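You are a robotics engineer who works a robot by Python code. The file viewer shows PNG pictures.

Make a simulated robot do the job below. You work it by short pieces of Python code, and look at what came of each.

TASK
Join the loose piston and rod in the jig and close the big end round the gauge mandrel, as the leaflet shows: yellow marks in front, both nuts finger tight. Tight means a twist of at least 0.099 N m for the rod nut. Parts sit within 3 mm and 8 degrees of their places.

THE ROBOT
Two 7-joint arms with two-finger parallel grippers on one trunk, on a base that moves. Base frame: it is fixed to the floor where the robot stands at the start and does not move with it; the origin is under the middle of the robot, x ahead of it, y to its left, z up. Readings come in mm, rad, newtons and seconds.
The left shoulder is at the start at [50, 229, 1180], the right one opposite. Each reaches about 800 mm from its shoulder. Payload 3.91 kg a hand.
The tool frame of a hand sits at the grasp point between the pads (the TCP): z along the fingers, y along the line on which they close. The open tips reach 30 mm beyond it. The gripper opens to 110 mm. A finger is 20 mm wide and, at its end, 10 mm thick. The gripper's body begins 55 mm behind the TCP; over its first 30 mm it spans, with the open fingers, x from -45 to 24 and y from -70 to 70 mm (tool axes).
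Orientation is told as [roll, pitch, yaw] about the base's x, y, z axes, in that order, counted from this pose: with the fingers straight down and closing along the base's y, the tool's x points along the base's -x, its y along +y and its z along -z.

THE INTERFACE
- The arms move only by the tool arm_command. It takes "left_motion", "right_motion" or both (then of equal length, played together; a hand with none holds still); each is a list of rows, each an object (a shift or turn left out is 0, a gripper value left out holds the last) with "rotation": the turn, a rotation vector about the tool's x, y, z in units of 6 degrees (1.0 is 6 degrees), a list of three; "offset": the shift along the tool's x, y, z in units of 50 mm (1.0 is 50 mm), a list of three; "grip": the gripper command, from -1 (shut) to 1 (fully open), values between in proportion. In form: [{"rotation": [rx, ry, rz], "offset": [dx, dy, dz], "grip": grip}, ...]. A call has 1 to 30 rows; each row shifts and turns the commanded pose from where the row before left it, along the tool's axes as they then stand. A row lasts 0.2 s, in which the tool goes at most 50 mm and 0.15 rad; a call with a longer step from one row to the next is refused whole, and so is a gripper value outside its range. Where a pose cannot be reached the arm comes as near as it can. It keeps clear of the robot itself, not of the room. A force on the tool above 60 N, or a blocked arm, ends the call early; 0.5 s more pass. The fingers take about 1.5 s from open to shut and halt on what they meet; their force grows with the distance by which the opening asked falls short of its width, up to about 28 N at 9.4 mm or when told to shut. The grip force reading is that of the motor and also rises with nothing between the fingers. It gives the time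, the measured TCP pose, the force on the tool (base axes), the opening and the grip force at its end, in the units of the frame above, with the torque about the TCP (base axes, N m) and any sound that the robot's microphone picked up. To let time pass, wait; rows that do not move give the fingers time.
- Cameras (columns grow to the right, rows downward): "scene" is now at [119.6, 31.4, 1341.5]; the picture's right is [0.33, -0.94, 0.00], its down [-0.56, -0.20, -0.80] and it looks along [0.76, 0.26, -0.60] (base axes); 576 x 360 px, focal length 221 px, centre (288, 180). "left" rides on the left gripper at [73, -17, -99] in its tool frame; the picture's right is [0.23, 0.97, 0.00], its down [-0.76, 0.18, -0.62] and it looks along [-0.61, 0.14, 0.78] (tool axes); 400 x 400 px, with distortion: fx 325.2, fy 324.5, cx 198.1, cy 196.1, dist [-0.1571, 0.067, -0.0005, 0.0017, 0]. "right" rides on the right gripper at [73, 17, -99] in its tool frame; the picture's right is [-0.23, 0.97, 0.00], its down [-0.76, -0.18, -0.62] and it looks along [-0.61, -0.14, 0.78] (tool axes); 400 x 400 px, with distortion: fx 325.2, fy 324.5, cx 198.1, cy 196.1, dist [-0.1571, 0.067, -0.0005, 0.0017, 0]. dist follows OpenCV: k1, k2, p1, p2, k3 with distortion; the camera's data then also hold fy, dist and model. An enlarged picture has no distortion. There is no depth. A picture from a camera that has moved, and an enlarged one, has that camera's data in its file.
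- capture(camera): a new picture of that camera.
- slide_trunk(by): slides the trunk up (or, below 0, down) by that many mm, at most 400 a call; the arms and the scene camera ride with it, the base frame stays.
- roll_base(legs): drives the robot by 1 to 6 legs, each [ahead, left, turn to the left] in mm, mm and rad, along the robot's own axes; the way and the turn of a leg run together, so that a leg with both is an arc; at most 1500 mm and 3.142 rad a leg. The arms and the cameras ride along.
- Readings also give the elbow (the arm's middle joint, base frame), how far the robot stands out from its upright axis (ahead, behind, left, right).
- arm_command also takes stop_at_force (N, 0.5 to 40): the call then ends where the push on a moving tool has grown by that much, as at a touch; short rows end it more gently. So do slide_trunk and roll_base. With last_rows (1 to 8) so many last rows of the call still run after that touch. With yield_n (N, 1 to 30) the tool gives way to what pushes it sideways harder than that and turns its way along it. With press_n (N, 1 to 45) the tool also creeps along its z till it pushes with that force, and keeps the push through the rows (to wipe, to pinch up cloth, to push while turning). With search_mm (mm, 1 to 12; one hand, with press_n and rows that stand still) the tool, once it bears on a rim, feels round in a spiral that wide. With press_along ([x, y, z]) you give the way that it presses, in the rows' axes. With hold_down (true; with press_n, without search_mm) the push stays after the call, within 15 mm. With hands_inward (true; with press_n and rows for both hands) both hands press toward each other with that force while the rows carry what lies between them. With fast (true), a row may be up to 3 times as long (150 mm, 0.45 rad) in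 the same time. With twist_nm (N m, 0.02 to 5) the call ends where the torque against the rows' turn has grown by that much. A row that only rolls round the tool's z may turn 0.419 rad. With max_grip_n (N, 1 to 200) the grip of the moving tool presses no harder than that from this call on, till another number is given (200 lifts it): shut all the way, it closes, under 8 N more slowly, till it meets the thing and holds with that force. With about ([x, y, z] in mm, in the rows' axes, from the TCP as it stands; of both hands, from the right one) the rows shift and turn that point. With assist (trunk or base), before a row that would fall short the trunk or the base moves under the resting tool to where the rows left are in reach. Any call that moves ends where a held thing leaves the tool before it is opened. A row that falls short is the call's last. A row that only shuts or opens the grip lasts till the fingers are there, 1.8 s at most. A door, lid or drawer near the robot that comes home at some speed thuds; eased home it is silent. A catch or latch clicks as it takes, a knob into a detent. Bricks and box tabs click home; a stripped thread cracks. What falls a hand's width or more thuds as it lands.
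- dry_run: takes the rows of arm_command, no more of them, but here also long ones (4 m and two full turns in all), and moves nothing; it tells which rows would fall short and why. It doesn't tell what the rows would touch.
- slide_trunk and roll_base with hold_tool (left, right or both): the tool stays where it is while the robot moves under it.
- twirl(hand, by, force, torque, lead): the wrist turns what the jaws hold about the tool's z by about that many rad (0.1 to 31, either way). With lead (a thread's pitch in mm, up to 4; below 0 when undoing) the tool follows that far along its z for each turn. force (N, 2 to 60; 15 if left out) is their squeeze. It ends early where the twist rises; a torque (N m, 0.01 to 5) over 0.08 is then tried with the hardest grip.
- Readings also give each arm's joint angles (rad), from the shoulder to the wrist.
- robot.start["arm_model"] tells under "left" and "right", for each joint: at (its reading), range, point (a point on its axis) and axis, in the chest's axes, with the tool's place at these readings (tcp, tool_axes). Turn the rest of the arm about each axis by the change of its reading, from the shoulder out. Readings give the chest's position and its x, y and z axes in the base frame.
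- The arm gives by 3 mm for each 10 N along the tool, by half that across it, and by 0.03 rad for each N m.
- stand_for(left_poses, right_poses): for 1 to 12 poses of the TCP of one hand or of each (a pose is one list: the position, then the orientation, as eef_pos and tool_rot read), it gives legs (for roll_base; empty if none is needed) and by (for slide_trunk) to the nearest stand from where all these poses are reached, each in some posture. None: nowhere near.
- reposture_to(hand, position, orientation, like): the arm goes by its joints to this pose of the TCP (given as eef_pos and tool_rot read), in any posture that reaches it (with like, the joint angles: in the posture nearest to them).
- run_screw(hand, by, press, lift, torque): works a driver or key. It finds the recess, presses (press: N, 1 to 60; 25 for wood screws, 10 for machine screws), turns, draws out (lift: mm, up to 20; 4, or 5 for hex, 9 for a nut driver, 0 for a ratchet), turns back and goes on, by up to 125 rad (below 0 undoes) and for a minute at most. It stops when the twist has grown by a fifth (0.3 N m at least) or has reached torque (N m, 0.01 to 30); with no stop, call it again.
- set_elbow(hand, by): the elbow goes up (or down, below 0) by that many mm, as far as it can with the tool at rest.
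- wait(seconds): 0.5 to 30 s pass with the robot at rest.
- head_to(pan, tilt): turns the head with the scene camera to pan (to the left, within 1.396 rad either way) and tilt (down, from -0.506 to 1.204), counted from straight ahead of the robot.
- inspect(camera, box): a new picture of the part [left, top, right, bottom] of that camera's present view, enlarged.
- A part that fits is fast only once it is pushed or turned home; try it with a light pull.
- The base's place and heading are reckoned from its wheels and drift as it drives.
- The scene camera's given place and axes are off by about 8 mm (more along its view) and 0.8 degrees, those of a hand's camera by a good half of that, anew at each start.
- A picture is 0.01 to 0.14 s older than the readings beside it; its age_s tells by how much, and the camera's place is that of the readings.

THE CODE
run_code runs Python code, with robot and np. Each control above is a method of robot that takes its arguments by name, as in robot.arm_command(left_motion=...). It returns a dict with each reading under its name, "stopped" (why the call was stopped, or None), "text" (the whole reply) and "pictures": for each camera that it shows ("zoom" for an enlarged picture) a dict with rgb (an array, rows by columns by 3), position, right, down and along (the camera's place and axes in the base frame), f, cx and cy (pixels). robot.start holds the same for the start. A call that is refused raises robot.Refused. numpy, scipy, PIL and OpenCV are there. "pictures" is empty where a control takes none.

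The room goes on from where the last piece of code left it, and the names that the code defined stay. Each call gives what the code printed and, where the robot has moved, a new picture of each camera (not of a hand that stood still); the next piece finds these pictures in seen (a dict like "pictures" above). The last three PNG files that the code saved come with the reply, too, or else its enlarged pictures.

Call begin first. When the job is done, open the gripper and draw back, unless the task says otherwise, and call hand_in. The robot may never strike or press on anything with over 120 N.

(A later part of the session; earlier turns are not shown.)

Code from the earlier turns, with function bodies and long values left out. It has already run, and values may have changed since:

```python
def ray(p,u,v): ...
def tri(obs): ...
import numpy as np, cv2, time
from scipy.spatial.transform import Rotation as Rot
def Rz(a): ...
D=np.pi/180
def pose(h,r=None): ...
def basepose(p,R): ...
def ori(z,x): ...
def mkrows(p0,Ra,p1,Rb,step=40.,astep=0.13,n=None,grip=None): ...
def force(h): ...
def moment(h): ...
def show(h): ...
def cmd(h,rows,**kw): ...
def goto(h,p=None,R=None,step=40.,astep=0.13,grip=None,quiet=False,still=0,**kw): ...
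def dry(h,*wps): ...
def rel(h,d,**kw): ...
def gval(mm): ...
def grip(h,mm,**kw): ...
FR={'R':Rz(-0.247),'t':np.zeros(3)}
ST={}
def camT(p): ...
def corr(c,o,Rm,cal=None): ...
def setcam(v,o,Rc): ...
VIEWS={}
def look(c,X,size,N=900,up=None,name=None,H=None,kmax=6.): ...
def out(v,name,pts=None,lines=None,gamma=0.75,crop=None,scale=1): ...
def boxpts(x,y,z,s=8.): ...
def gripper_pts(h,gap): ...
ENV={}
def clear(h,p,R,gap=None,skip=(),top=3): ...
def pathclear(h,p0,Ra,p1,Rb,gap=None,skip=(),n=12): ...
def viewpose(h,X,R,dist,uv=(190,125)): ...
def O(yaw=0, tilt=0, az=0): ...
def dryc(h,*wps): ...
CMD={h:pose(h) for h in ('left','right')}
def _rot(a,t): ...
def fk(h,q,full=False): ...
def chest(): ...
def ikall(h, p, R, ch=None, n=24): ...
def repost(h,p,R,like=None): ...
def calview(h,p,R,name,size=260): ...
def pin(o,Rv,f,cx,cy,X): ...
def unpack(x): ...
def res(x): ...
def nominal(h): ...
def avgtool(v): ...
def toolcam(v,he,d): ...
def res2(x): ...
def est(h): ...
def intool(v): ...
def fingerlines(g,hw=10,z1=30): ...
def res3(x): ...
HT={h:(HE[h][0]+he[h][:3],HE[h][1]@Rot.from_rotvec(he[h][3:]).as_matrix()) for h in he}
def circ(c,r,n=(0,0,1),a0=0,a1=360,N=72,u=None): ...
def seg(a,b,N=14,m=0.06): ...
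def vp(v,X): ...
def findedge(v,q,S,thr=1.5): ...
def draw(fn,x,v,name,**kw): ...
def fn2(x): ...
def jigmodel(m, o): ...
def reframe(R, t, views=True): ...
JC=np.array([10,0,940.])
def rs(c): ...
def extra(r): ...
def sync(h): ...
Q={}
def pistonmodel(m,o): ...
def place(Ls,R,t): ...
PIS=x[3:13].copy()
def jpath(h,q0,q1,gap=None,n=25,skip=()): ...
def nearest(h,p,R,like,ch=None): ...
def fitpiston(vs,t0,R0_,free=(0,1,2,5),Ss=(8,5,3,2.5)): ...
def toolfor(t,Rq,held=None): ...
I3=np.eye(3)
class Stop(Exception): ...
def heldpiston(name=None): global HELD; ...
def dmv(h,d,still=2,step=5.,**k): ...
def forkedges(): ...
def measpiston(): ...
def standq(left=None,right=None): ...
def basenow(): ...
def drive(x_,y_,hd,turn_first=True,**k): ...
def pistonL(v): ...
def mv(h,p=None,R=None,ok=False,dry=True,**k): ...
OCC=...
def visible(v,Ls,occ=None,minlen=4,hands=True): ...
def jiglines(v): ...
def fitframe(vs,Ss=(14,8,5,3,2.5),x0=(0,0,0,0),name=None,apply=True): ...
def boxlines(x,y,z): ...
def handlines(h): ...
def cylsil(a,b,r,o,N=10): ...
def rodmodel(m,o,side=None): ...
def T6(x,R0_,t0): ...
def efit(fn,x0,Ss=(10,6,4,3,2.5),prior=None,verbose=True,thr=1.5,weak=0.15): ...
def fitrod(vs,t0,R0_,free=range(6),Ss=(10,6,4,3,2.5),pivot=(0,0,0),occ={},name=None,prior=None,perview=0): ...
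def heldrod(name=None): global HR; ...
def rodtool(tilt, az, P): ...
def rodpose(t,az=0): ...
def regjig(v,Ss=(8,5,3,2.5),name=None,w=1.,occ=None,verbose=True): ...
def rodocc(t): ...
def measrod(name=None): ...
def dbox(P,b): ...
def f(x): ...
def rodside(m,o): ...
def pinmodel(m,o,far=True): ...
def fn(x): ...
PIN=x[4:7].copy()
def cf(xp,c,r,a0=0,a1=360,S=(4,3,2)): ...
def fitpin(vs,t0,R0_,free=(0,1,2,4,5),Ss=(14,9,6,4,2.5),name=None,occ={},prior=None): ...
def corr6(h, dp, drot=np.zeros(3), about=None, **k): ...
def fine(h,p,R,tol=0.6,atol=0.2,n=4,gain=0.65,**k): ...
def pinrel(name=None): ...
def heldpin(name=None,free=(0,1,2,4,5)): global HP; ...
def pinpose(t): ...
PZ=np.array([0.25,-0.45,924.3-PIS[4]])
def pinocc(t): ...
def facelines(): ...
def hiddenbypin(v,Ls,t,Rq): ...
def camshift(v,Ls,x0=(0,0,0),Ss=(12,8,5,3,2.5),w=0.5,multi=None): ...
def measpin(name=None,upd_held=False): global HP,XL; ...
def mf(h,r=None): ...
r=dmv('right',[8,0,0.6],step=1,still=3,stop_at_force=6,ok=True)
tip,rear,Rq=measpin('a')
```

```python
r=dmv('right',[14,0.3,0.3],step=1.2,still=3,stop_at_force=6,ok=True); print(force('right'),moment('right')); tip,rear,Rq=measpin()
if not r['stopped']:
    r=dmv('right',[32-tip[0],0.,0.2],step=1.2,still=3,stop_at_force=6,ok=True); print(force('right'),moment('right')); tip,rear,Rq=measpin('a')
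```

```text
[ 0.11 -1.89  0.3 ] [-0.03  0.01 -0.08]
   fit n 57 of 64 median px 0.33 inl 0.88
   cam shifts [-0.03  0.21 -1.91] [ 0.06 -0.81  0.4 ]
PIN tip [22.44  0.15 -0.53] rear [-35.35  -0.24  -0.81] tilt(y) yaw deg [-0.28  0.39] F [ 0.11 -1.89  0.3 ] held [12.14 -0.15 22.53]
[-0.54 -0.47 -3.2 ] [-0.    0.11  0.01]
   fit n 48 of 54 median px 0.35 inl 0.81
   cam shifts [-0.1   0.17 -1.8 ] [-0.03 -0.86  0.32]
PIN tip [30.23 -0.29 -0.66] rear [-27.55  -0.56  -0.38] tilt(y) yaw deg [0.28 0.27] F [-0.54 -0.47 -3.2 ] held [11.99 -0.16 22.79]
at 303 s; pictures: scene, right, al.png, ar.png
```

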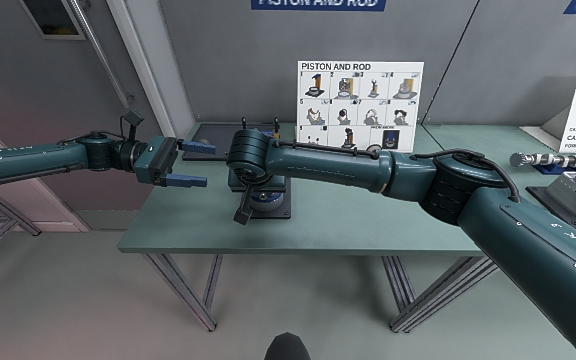

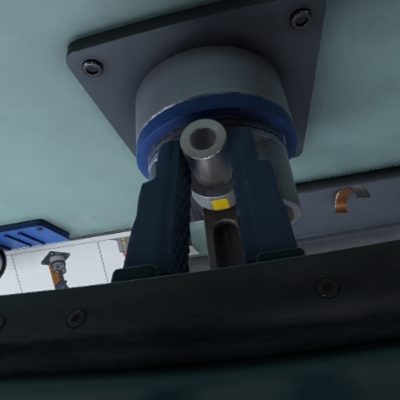

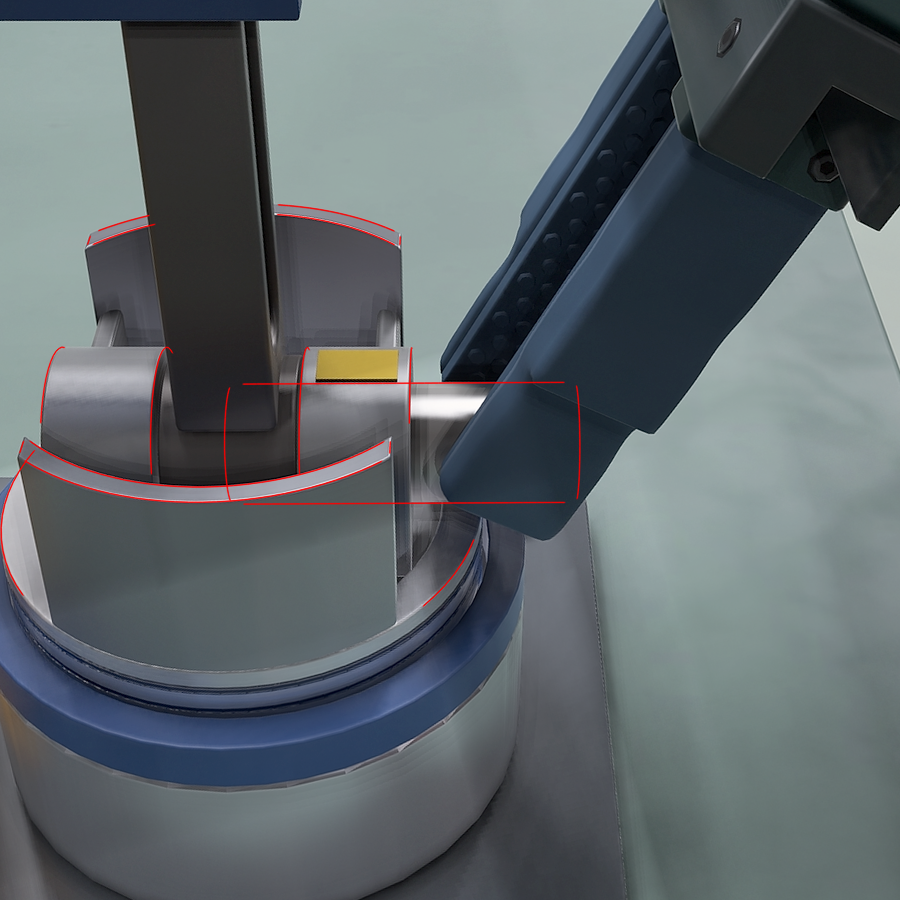

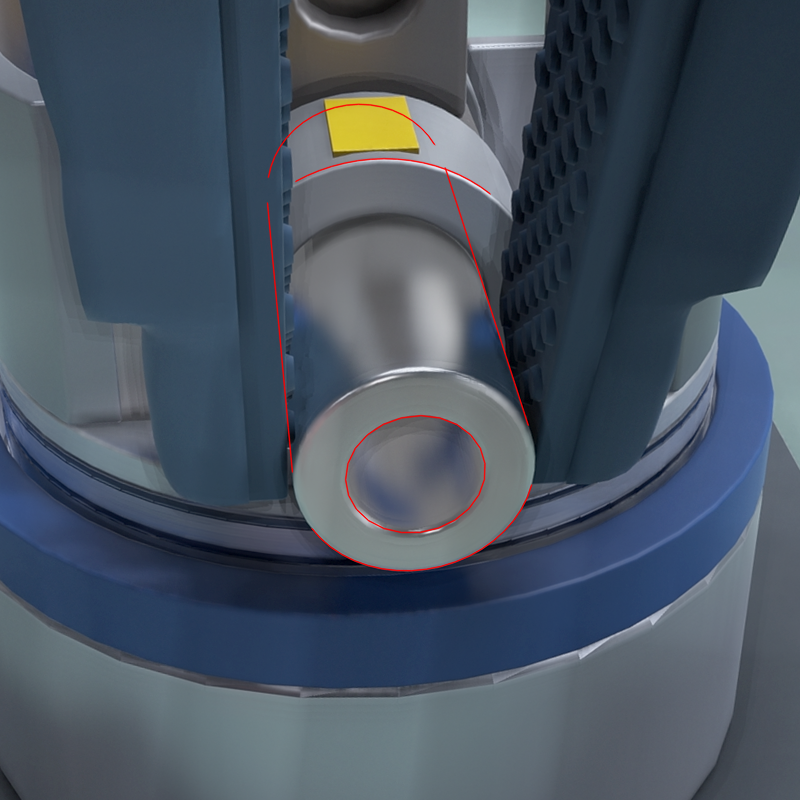

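```python
r=dmv('right',[3,0,-0.3],step=1,still=3,stop_at_force=6,ok=True); print(force('right'),moment('right'))
grip('right',28); dmv('right',[-32,0,0],step=8); grip('right',0)
sync('right'); print(CMD['right'][0])
def pinonly(name=None,x0=-24.5):
    vl=look('left',[-35,0,925],150); vr=look('right',[-45,0,924],70,N=800); c=PZ+[-29,0,PIS[4]]; t0=c+[x0,-0.2,-0.5]
    occ=dict(OCC,**rodocc([0,0,924]))
    Ll=hiddenbypin(vl,visible(vl,place(pistonmodel(PIS,vl['position']-PZ),I3,PZ),occ),t0,I3); xl=camshift(vl,Ll,[0,0.2,-1.7],Ss=(5,3,2.5))
    p,R=est('right'); e=p+R@[-10,0,30]
    if name:
        out(vl,name+'l',lines=Ll+place(pinmodel(PIN,vl['position']-t0),I3,t0)+[np.array([p+R@[-10,10,0],p+R@[-10,10,30],p+R@[10,10,30]])]); out(vr,name+'r',lines=facelines())
    print('push edge relative to the bore mouth',e-c,'cam shift',xl); return vl,vr
vl,vr=pinonly('a')
```

```text
[ 0.11 -0.75 -3.1 ] [0.01 0.09 0.01]
right gap 28.3 gf 0.1 F [ 0.3  0.5 -0.2]
right gap 0.0 gf 20.8 F [ 0.8  0.9 -0.1]
[-82.55  -0.46 950.65]
push edge relative to the bore mouth [-30.92   0.05   4.52] cam shift [ 0.18  0.22 -1.76]
at 308 s; pictures: scene, right, al.png, ar.png
```

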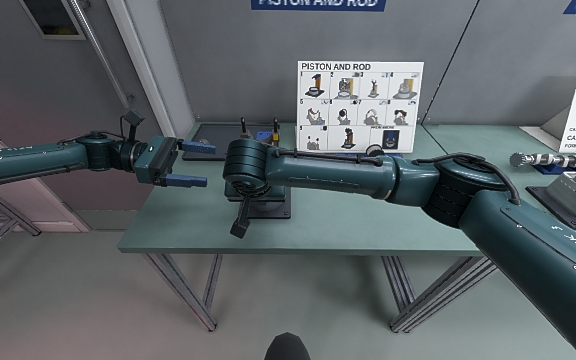

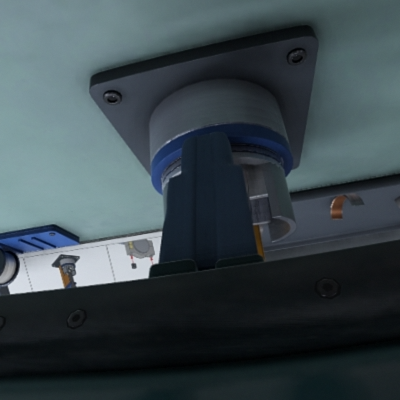

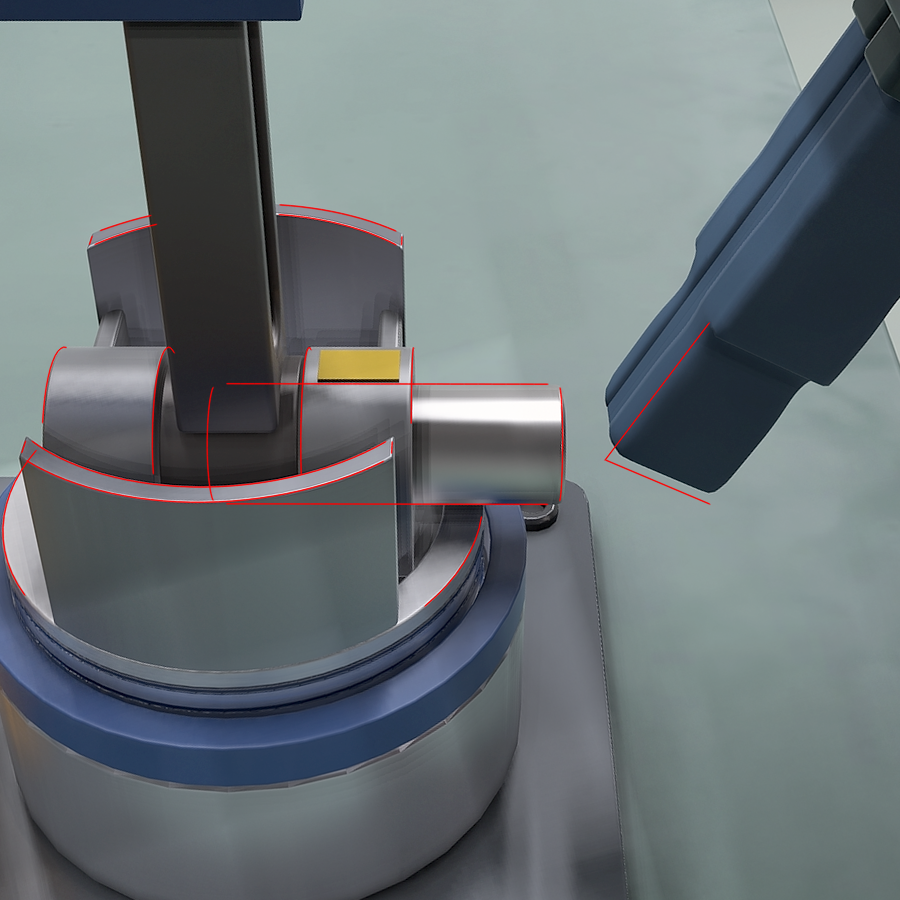

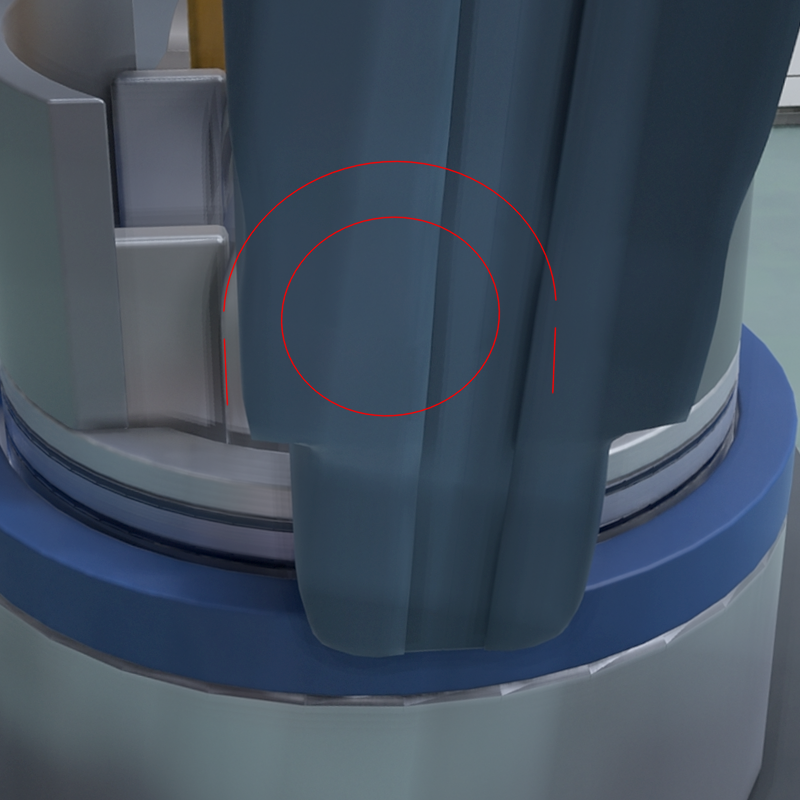

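```python
dmv('right',[2,-0.2,-3],step=2)
r=dmv('right',[26,0,0],step=1.2,still=2,stop_at_force=7,ok=True); print(force('right'),moment('right'))
vl,vr=pinonly('a',-2)
```

```text
[-0.21 -0.77  0.2 ] [-0.04  0.01  0.  ]
push edge relative to the bore mouth [-6.12 -0.44 -2.24] cam shift [ 0.43  0.29 -1.65]
at 314 s; pictures: scene, right, al.png, ar.png
```

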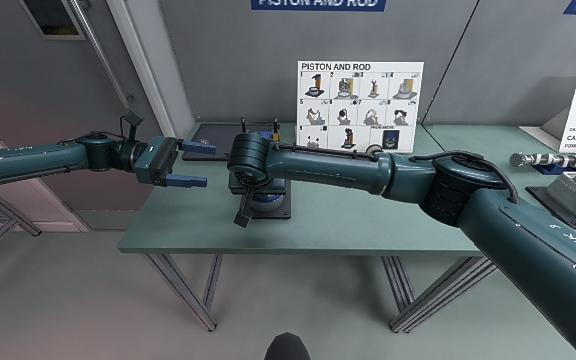

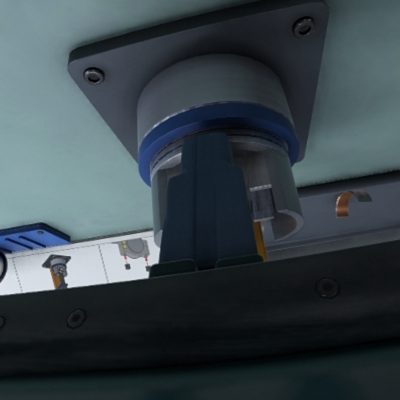

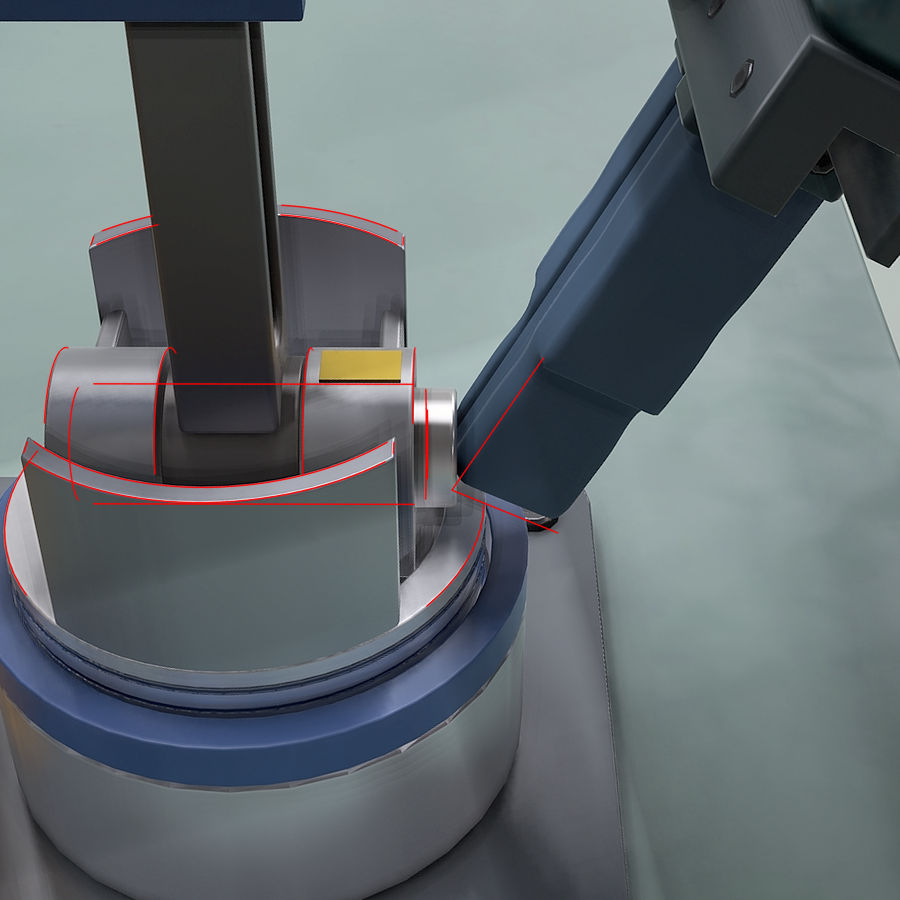

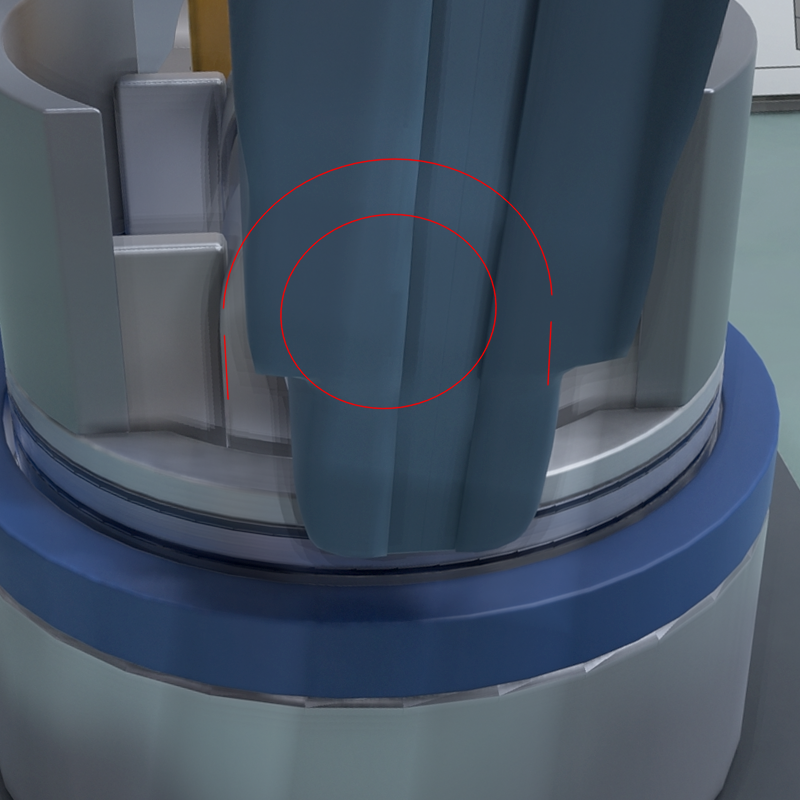

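```python
r=dmv('right',[10,0.2,2],step=0.8,still=2,stop_at_force=6,ok=True); print(force('right'),moment('right'))
vl,vr=pinonly('a',0)
r=dmv('right',[0.8,0,0],still=3); print(mf('right',r)); pinonly()
dmv('right',[-25,0,2],step=6); grip('right',70)
vl,vr=pinonly('b',0)
```

```text
> stopped in row 12 (right hand): the force on the tool changed by as much as was asked; the commanded pose now lies on the row's line, as far along as the tool got
STOPPED stopped in row 12 (right hand): the force on the tool changed by as much as was asked; the commanded pose now lies on the row's line, as far along as the tool got
   CMD reset to reading
[-1.8  -0.13 -0.8 ] [-0.04  0.07 -0.01]
push edge relative to the bore mouth [ 0.43 -0.69  1.4 ] cam shift [ 0.17  0.12 -1.6 ]
[-2.81 -0.31 -0.84]
push edge relative to the bore mouth [ 0.61 -0.74  1.07] cam shift [ 0.1   0.17 -1.6 ]
right gap 70.2 gf 0.0 F [ 0.3 -0.4 -0.5]
push edge relative to the bore mouth [-22.76  -0.49   2.36] cam shift [ 0.2   0.1  -1.93]
at 321 s; pictures: scene, right, ar.png, bl.png, br.png
```

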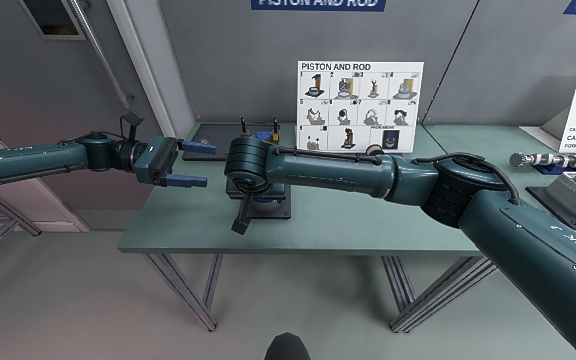

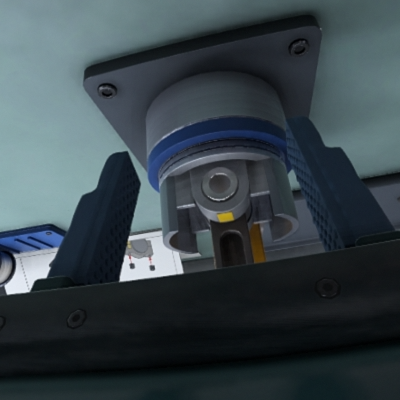

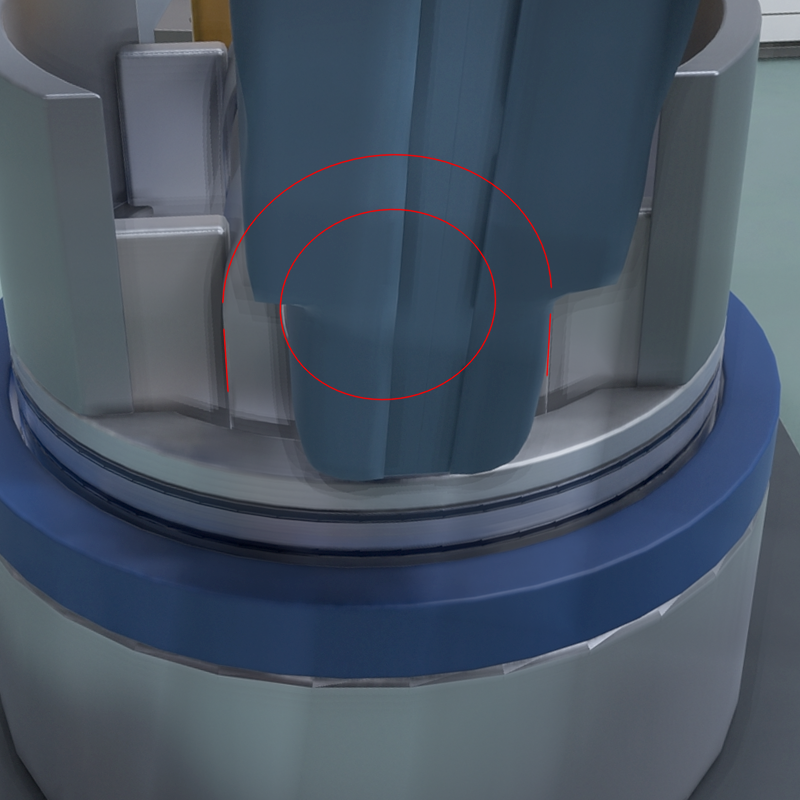

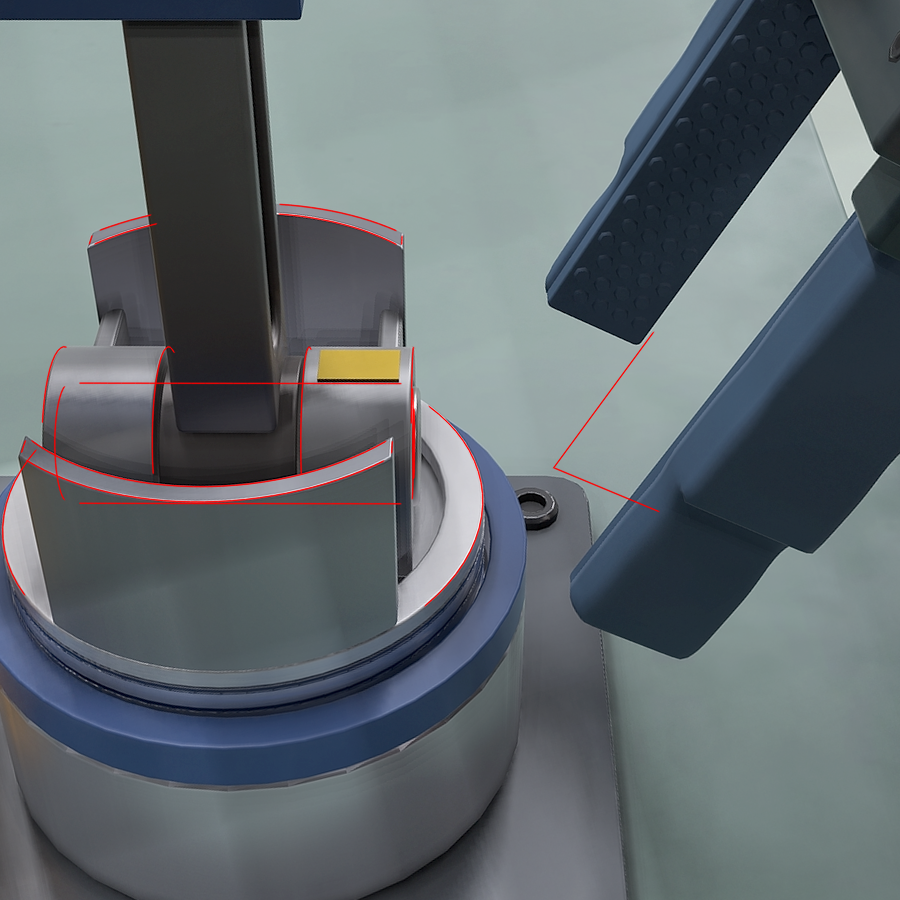

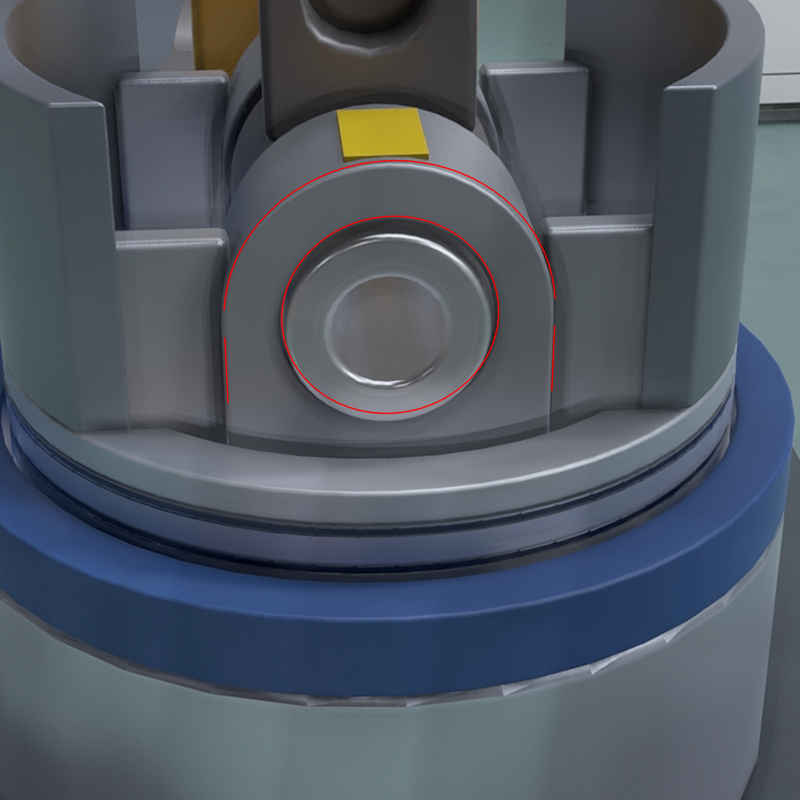

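```python
p2=VIEWS['p2']; Rp_=Rz(2.27*D); c=np.array([-70.5,-312.19,849.5-0.34+PIS[4]])
for u in ((382.5,378.5),(355,374.5),(430,360)):
    o,d_=ray(p2,*u); o=Rp_.T@(o-c); d_=Rp_.T@d_
    a=d_[1]**2+d_[2]**2; b=2*(o[1]*d_[1]+o[2]*d_[2]); cc=o[1]**2+o[2]**2-10.3**2; s_=(-b+np.sqrt(b*b-4*a*cc))/(2*a); print(o+s_*d_)
v=look('left',[-25,0,926],50,name='a')
```

```text
[ 28.     1.33 -10.21]
[27.93  5.58 -8.66]
[28.62 -6.27 -8.17]
at 321 s; pictures: a.png
```

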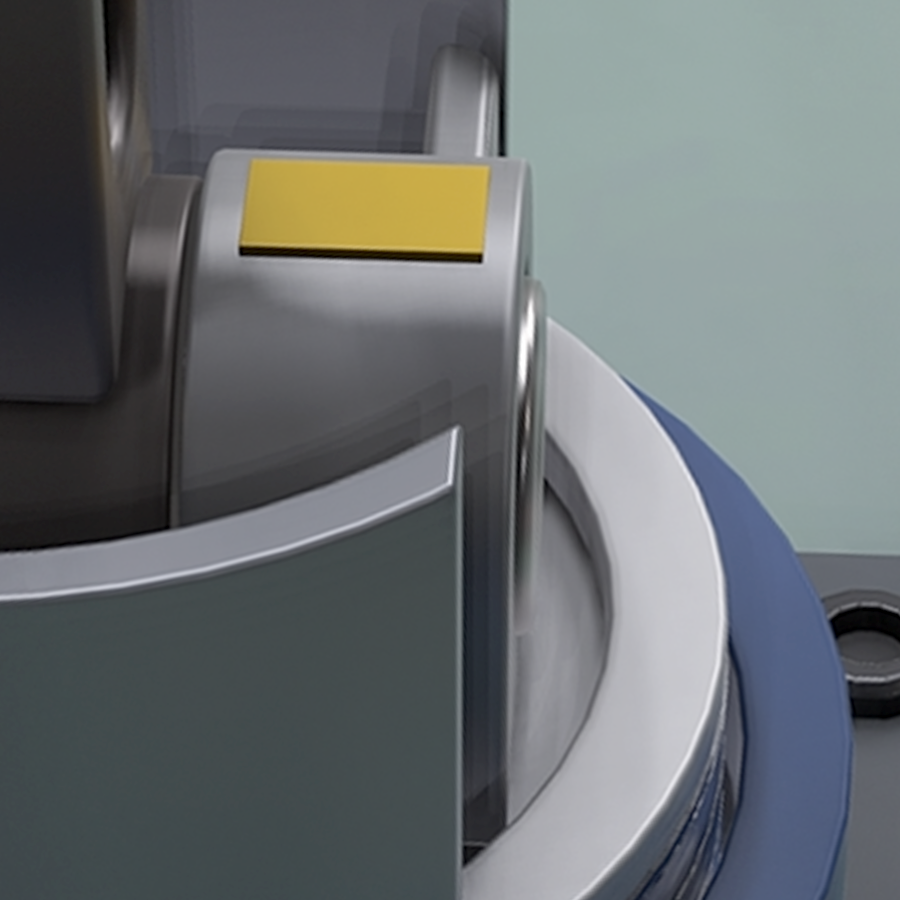

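```python
sync('right'); sync('left')
mv('right',[-110,-20,975],O(0,28,0),check=8,step=15)
mv('right',[-100,-300,1060],O(-40,20,0),check=25)
mv('left',[-60,220,1120],O(110,30,-60),check=25)
drive(-338,-60,0.0)
vs=look('scene',JC,300,N=700); OCC=dict(OCC,**rodocc([0,0,924])); fitframe([vs],Ss=(20,12,8,5,3),name='a')
for h in CMD: sync(h)
```

```text
right p [-112.8  -18.2  977.1] err [-2.8  1.8  2.1] rerr [-0.1   0.1  -0.02] F [-0.1 -0.5  0. ] M [ 0.    0.   -0.01] gap 70.2 q [ 1.34  0.16 -1.45  1.8   0.87 -1.7   1.55] elb [-207. -317. 1110.]
right p [-102.  -298.3 1059.8] err [-2.   1.7 -0.2] rerr [ 0.14 -0.27 -0.24] F [-0.5  0.1  0.1] M [ 0.01 -0.03 -0.02] gap 70.2 q [ 1.29  0.98 -1.04  2.08  1.27 -1.72  1.68] elb [-323. -536. 1138.]
left p [ -58.5  220.8 1117.9] err [ 1.5  0.8 -2.1] rerr [-0.04 -0.28  0.15] F [ 0.1  0.6 -0.2] M [ 0.01 -0.02 -0.01] gap 104.0 q [ 2.27  1.08 -2.17  1.7  -0.98  1.12 -0.76] elb [-374.  435. 1276.]
base [-343.5   -56.43    0.01] None
left p [ 149.7  231.7 1118.2] z [ 0.26 -0.43 -0.86] x [ 0.29 -0.82  0.5 ] F [-0.6 -0.4 -0.3] M [-0.04 -0.01  0.  ] gap 104.0 gf 0.1 q [ 2.27  1.08 -2.17  1.7  -0.98  1.12 -0.76] elb [-172.  442. 1278.]
right p [ 113.3 -287.1 1059.6] z [ 0.34  0.   -0.94] x [-0.73  0.64 -0.26] F [0.7 0.5 0.9] M [-0.02 -0.03  0.03] gap 70.2 gf 0.0 q [ 1.29  0.98 -1.04  2.08  1.27 -1.72  1.69] elb [-105. -527. 1140.]
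   fit n 287 of 287 median px 0.27 inl 0.89
   jig at [-0.85  1.45 -0.27] yaw deg 0.214 per view [-0.    0.01 -0.  ]
at 329 s; pictures: scene, right, left, a.png
```

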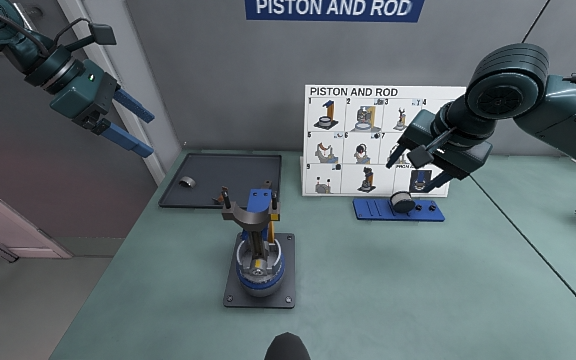

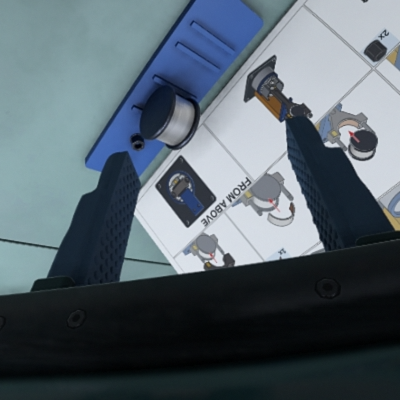

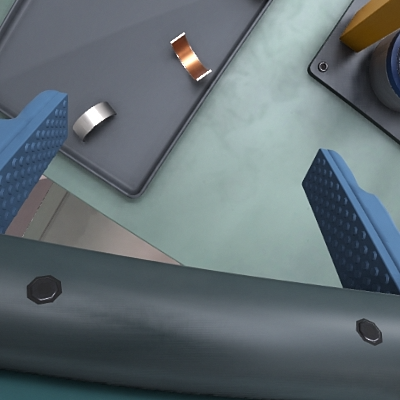

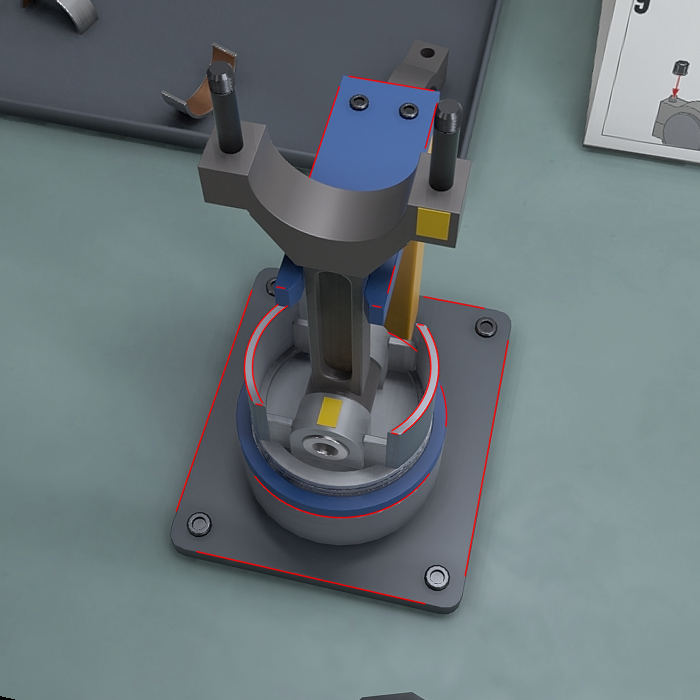

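```python
SC=np.array([210,137,865.])
ENV['shellU']=([245,225,850],[300,285,882]); ENV['shellL']=([183,115,850],[238,160,882])
W=[(viewpose('left',SC,R,d),R) for R,d in[(O(90,25,-90),220),(O(-25,15,-25),220),(O(-55,25,-110),220)]]
for p,R in W: print(p,clear('left',p,R,104))
dryc('left',*W)
```

```text
[209.93 157.86 963.74] [(55.7, 'f-', 'shellL'), (56.2, 'f+', 'shellL'), (76.8, 'f-', 'tray')]
[166.99 157.13 954.05] [(52.3, 'f-', 'shellL'), (58.7, 'f+', 'shellL'), (61.2, 'f+', 'shellU')]
[210.75 193.62 948.54] [(16.1, 'f+', 'shellU'), (42.0, 'f+', 'tray'), (47.5, 'f+', 'table')]
left hand would fall short: row 15, 16, 17, 18 (row 15: joint 7 at its end (1 is at the shoulder); short by 10.0 mm and 0.14 rad; another posture of the arm reaches the last pose; with assist the robot looks for a place from which the rows are in reach)
at 329 s; pictures: scene
```

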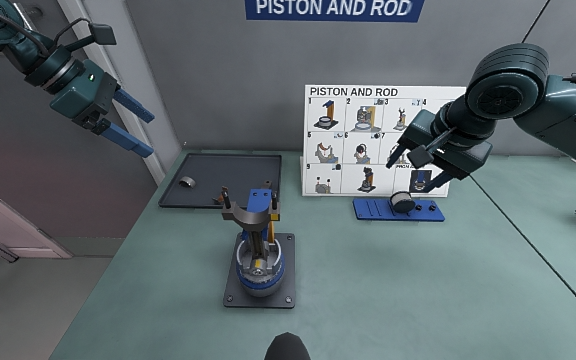

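```python
R=O(65,15,65); W=[W[0],(viewpose('left',SC,R,220),R),W[1]]
for p,R in W: print(p,clear('left',p,R,104))
q=dryc('left',*W)
for i,(p,R) in enumerate(W):
    mv('left',p,R,check=20); look('left',SC,80,N=800,name='sl%d'%i)
```

```text
[209.93 157.86 963.74] [(55.7, 'f-', 'shellL'), (56.2, 'f+', 'shellL'), (76.8, 'f-', 'tray')]
[189.87  93.99 954.05] [(32.5, 'cam', 'fork'), (32.9, 'cam', 'post'), (38.2, 'wrist', 'fork')]
[166.99 157.13 954.05] [(52.3, 'f-', 'shellL'), (58.7, 'f+', 'shellL'), (61.2, 'f+', 'shellU')]
every row is in reach
left p [210.8 158.2 965.1] err [0.9 0.3 1.4] rerr [-0.04  0.05 -0.14] F [ 0.3 -0.2 -0.3] M [-0.01 -0.02  0.  ] gap 104.0 q [ 1.79  0.68 -2.1   1.28 -0.85  1.08 -1.25] elb [ -51.  356. 1226.]
left p [188.2  94.8 954.2] err [-1.6  0.8  0.1] rerr [-0.01 -0.06  0.12] F [-0.2 -0.2  0. ] M [0.   0.   0.02] gap 104.0 q [ 1.91  0.3  -2.23  1.46 -1.38  1.23 -0.98] elb [ -10.  255. 1268.]
Traceback (most recent call last):
  File "code98", line 5, in <module>
    mv('left',p,R,check=20); look('left',SC,80,N=800,name='sl%d'%i)
    ~~^^^^^^^^^^^^^^^^^^^^^
  File "code51", line 6, in mv
    r=_mv(h,p,R,**k)
Exception: too near (1.3, 'cam', 'fork')
at 333 s; pictures: scene, left, sl0.png, sl1.png
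```

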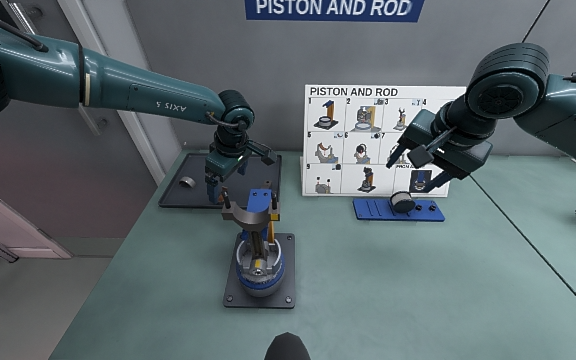

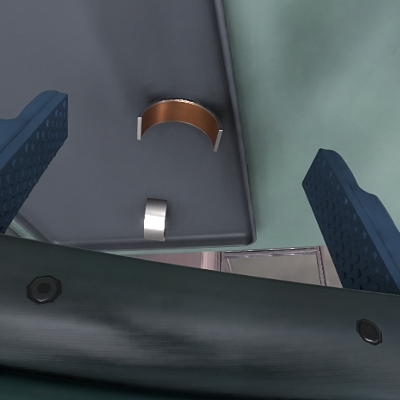

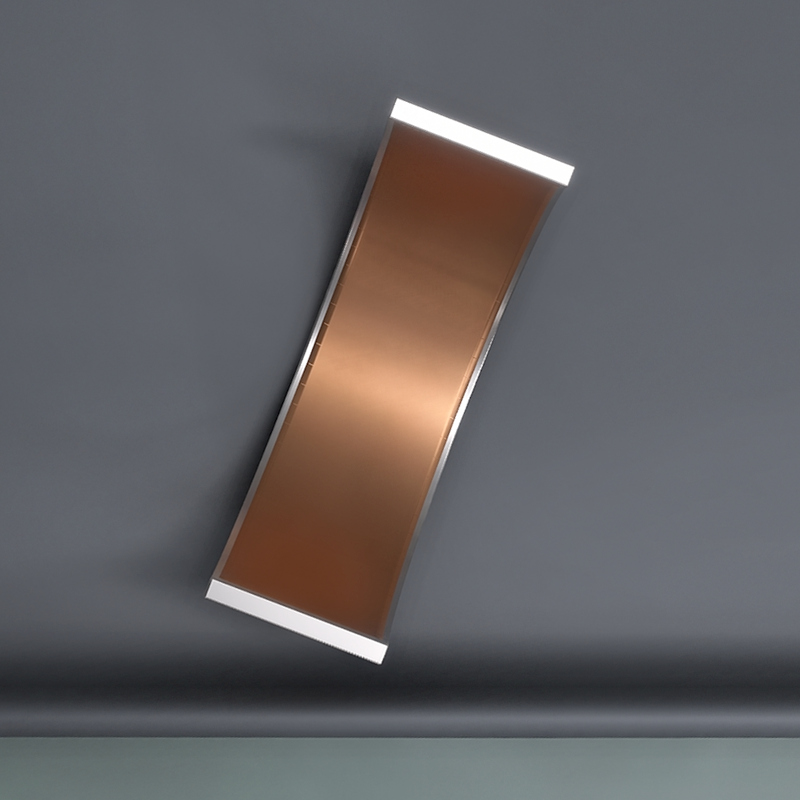

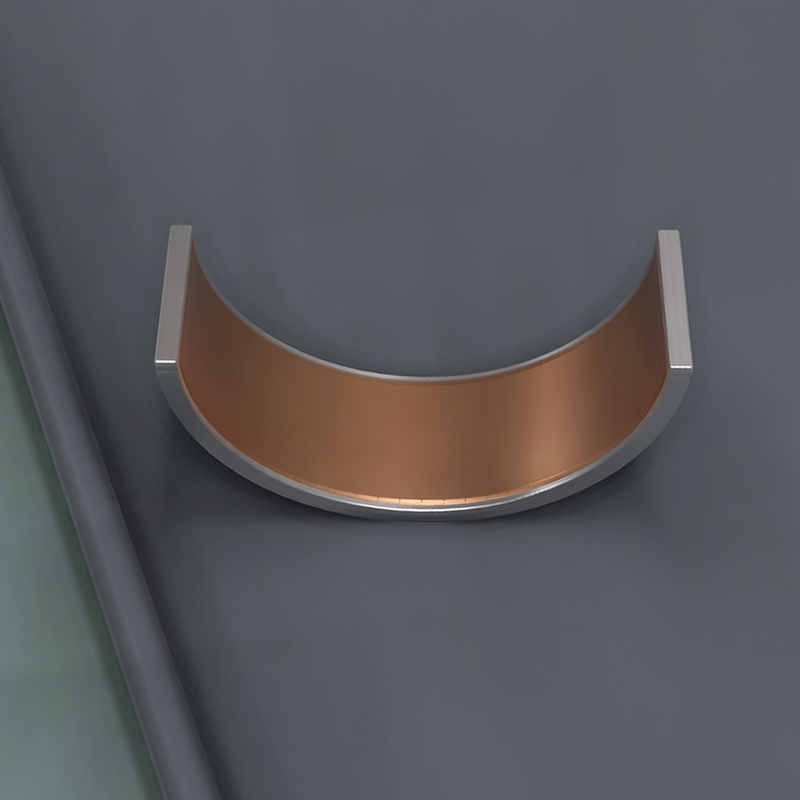

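```python
a,b=VIEWS['sl0'],VIEWS['sl1']
C={'FoL':((398,98),(679,230)),'FoR':((574,168),(692,367)),'FiL':((391,118),(657,230)),'FiR':((568,186),(670,366)),'NiL':((212,579),(192,225)),'NiR':((387,646),(176,361)),'NoL':((205,598),(171,225)),'NoR':((381,664),(155,361))}
for k,c in C.items(): Q[k],e=tri([(v,*u) for v,u in zip((a,b),c)]); print(k,Q[k],e)
cen=np.mean([Q[k] for k in C],0); ch=Q['FoL']+Q['FoR']-Q['NoL']-Q['NoR']; print(cen,np.linalg.norm(ch)/2,np.degrees(np.arctan2(ch[1],ch[0])),np.linalg.norm(Q['FoL']-Q['FoR']))
def shellmodel(m,o):
    # axis along x, chord along y, the arc hangs below the origin (z<0)
    ro,ri,hw,dz=m; E=[]; f=1 if o[0]>0 else -1; up=o[2]>0
    a=np.degrees(np.arcsin(dz/ro))+4
    if up:
        for s in(1,-1):
            E+=[seg([-hw,s*ro,-dz],[hw,s*ro,-dz],10,.1),seg([-hw,s*ri,-dz],[hw,s*ri,-dz],10,.1),circ([s*hw,0,0],ri,n=(1,0,0),a0=180+a,a1=360-a,N=44) if s==-f or abs(o[0])<25 else None]
        if abs(o[0])>40: E.append(circ([f*hw,0,0],ro,n=(1,0,0),a0=180+a,a1=360-a,N=44))
    else:
        for s in(1,-1): E.append(circ([s*hw,0,0],ro,n=(1,0,0),a0=180+a+(30 if s==-f else 0),a1=360-a-(30 if s==-f else 0),N=44))
        if abs(o[0])>40: E.append(circ([f*hw,0,0],ri,n=(1,0,0),a0=180+a,a1=360-a,N=44))
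    return [e for e in E if e is not None]
Rs=ori([0,0,1],np.cross(ch,[0,0,1])); vs=[a,b]
def fn(x):
    R=Rot.from_rotvec(x[3:6]/100).as_matrix()@Rs; t=cen+x[:3]; return [(v,L) for i,v in enumerate(vs) for L in place(shellmodel(x[6:10],Rs.T@(v['position']-cen)),R,t+x[10+3*i:13+3*i])]
x=efit(fn,np.r_[np.zeros(6),25.1,23.1,8.7,0.2,np.zeros(6)],(8,5,3,2.5),prior=lambda x:x[10:]/0.4); print(x); SH=x[6:10].copy(); SLR=Rot.from_rotvec(x[3:6]/100).as_matrix()@Rs; SLT=cen+x[:3]; print(SLT,SLR,SLT[2]-SH[0])
draw(fn,x,a,'a');draw(fn,x,b,'b')
```

```text
FoL [239.04 137.13 878.77] [0.2, 0.2]
FoR [232.64 120.77 878.65] [0.24, 0.24]
FiL [237.1  137.82 878.78] [0.09, 0.09]
FiR [230.84 121.4  878.82] [0.09, 0.09]
NiL [194.35 154.55 878.65] [0.36, 0.36]
NiR [187.94 138.13 878.62] [0.32, 0.32]
NoL [192.48 155.25 878.62] [0.29, 0.29]
NoR [186.17 138.73 878.67] [0.25, 0.25]
[212.57 137.97 878.7 ] 49.88935774616738 -21.196415182163598 17.56044450871271
   fit n 245 of 256 median px 0.16 inl 0.88
[ 0.06  0.13  0.19 -0.13 -0.09  0.04 24.97 23.09  8.95  0.16 -0.17  0.05  0.07  0.17 -0.05 -0.07]
[212.63 138.11 878.89] [[-0.36  0.93 -0.  ]
 [-0.93 -0.36  0.  ]
 [ 0.    0.    1.  ]] 853.9148536066745
at 333 s; pictures: a.png, b.png
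```

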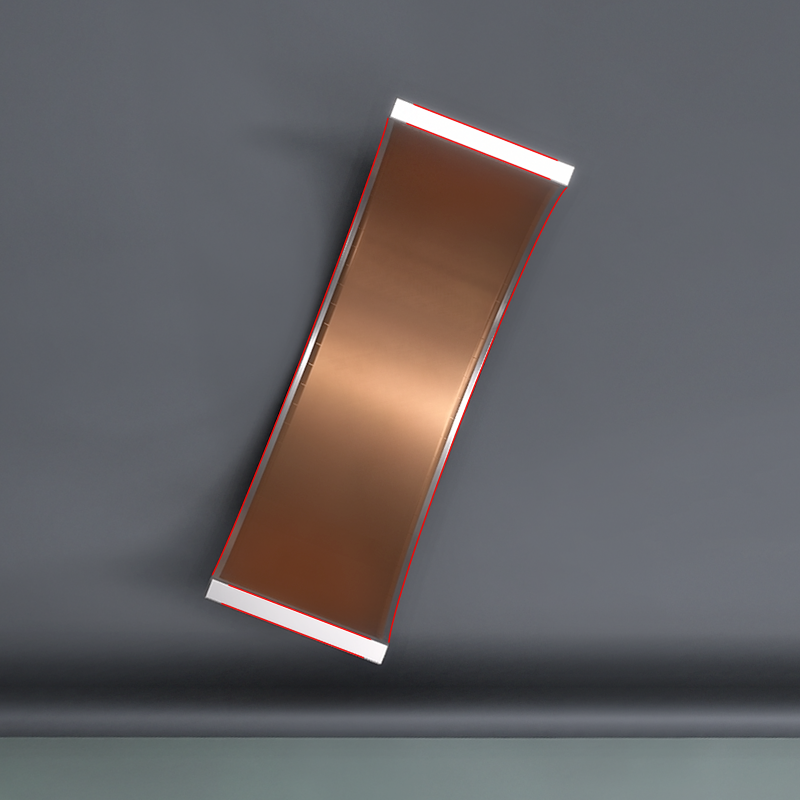

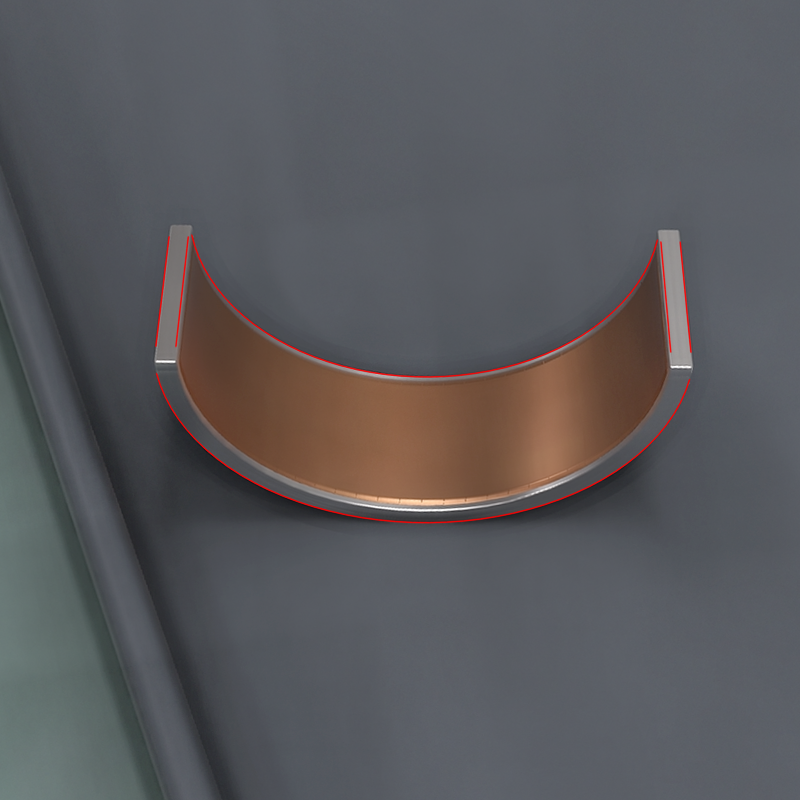

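```python
BC=np.array([0,0,1071.])
for nm,R in(('top90',O(-90,95,90)),('top75',O(-105,95,75)),('bot90',O(90,45,90)),('side',ori([0,1,-0.15],[-1,0,0]))):
    p=viewpose('right',BC,R,270,(190,140)); print(nm,p,'cam',p+R@HT['right'][0],clear('right',p,R,110,top=2))
    for s_ in ikall('right',p,R,n=10)[:3]: print('    ',s_)
    dryc('right',(p+[30,-60,0],R),(p,R))
```

```text
top90 [  18.8  -141.59 1110.91] cam [  31.83 -246.46 1178.56] [(72.0, 'f-', 'big'), (91.8, 'f+', 'big')]
     (np.float64(0.36), array([ 1.28,  1.2 , -1.54,  2.15,  0.13,  0.64, -1.94]), array([-164.5 , -564.17, 1143.04]))
     (np.float64(0.36), array([ 0.27,  0.65, -0.21,  2.15, -1.01,  1.02, -0.96]), array([-204.17, -466.46,  945.04]))
     (np.float64(0.36), array([ 0.49,  0.99, -0.59,  2.15, -0.59,  0.74, -1.3 ]), array([-191.36, -536.06, 1030.11]))
every row is in reach
top75 [ -18.48 -141.63 1110.91] cam [ -33.05 -246.3  1178.56] [(75.2, 'f-', 'big'), (88.6, 'f+', 'big')]
     (np.float64(0.06), array([ 1.71,  1.34, -2.11,  2.45,  0.88,  0.39, -2.76]), array([-199.46, -579.85, 1182.37]))
     (np.float64(0.06), array([ 0.05, -0.11,  0.24,  2.45, -1.62,  1.57, -0.67]), array([-258.02, -254.25,  872.67]))
     (np.float64(0.06), array([ 0.08,  1.01, -0.29,  2.45, -0.98,  0.44, -1.02]), array([-257.29, -543.09, 1013.34]))
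every row is in reach
bot90 [ -18.8  -134.12 1131.44] cam [ -31.83 -257.94 1147.03] [(68.3, 'f-', 'big'), (88.9, 'f+', 'big')]
     (np.float64(0.22), array([ 2.31,  1.02, -2.06,  2.3 , -0.77,  0.75,  2.54]), array([-152.06, -536.52, 1293.3 ]))
     (np.float64(0.22), array([-0.56,  2.24,  0.76,  2.3 , -0.49,  0.63,  2.29]), array([-169.52, -516.04, 1345.47]))
     (np.float64(0.22), array([ 0.97,  0.71, -0.51,  2.3 ,  1.77, -1.56, -0.15]), array([ -81.65, -476.94, 1058.49]))
every row is in reach
side [ -52.1  -133.26 1110.  ] cam [-128.63 -228.81 1137.5 ] [(75.1, 'f-', 'big'), (81.0, 'f+', 'big')]
     (np.float64(0.07), array([ 2.12,  1.27, -2.35,  2.44,  0.16,  0.44,  2.79]), array([-190.81, -573.75, 1223.81]))
     (np.float64(0.07), array([-0.84,  1.95,  0.58,  2.44,  0.39,  0.47,  2.58]), array([-184.86, -566.17, 1250.95]))
     (np.float64(0.07), array([ 0.2 ,  0.13,  0.13,  2.44, -1.47,  1.68, -2.07]), array([-211.2 , -325.43,  883.09]))
every row is in reach
at 333 s; pictures: scene
```

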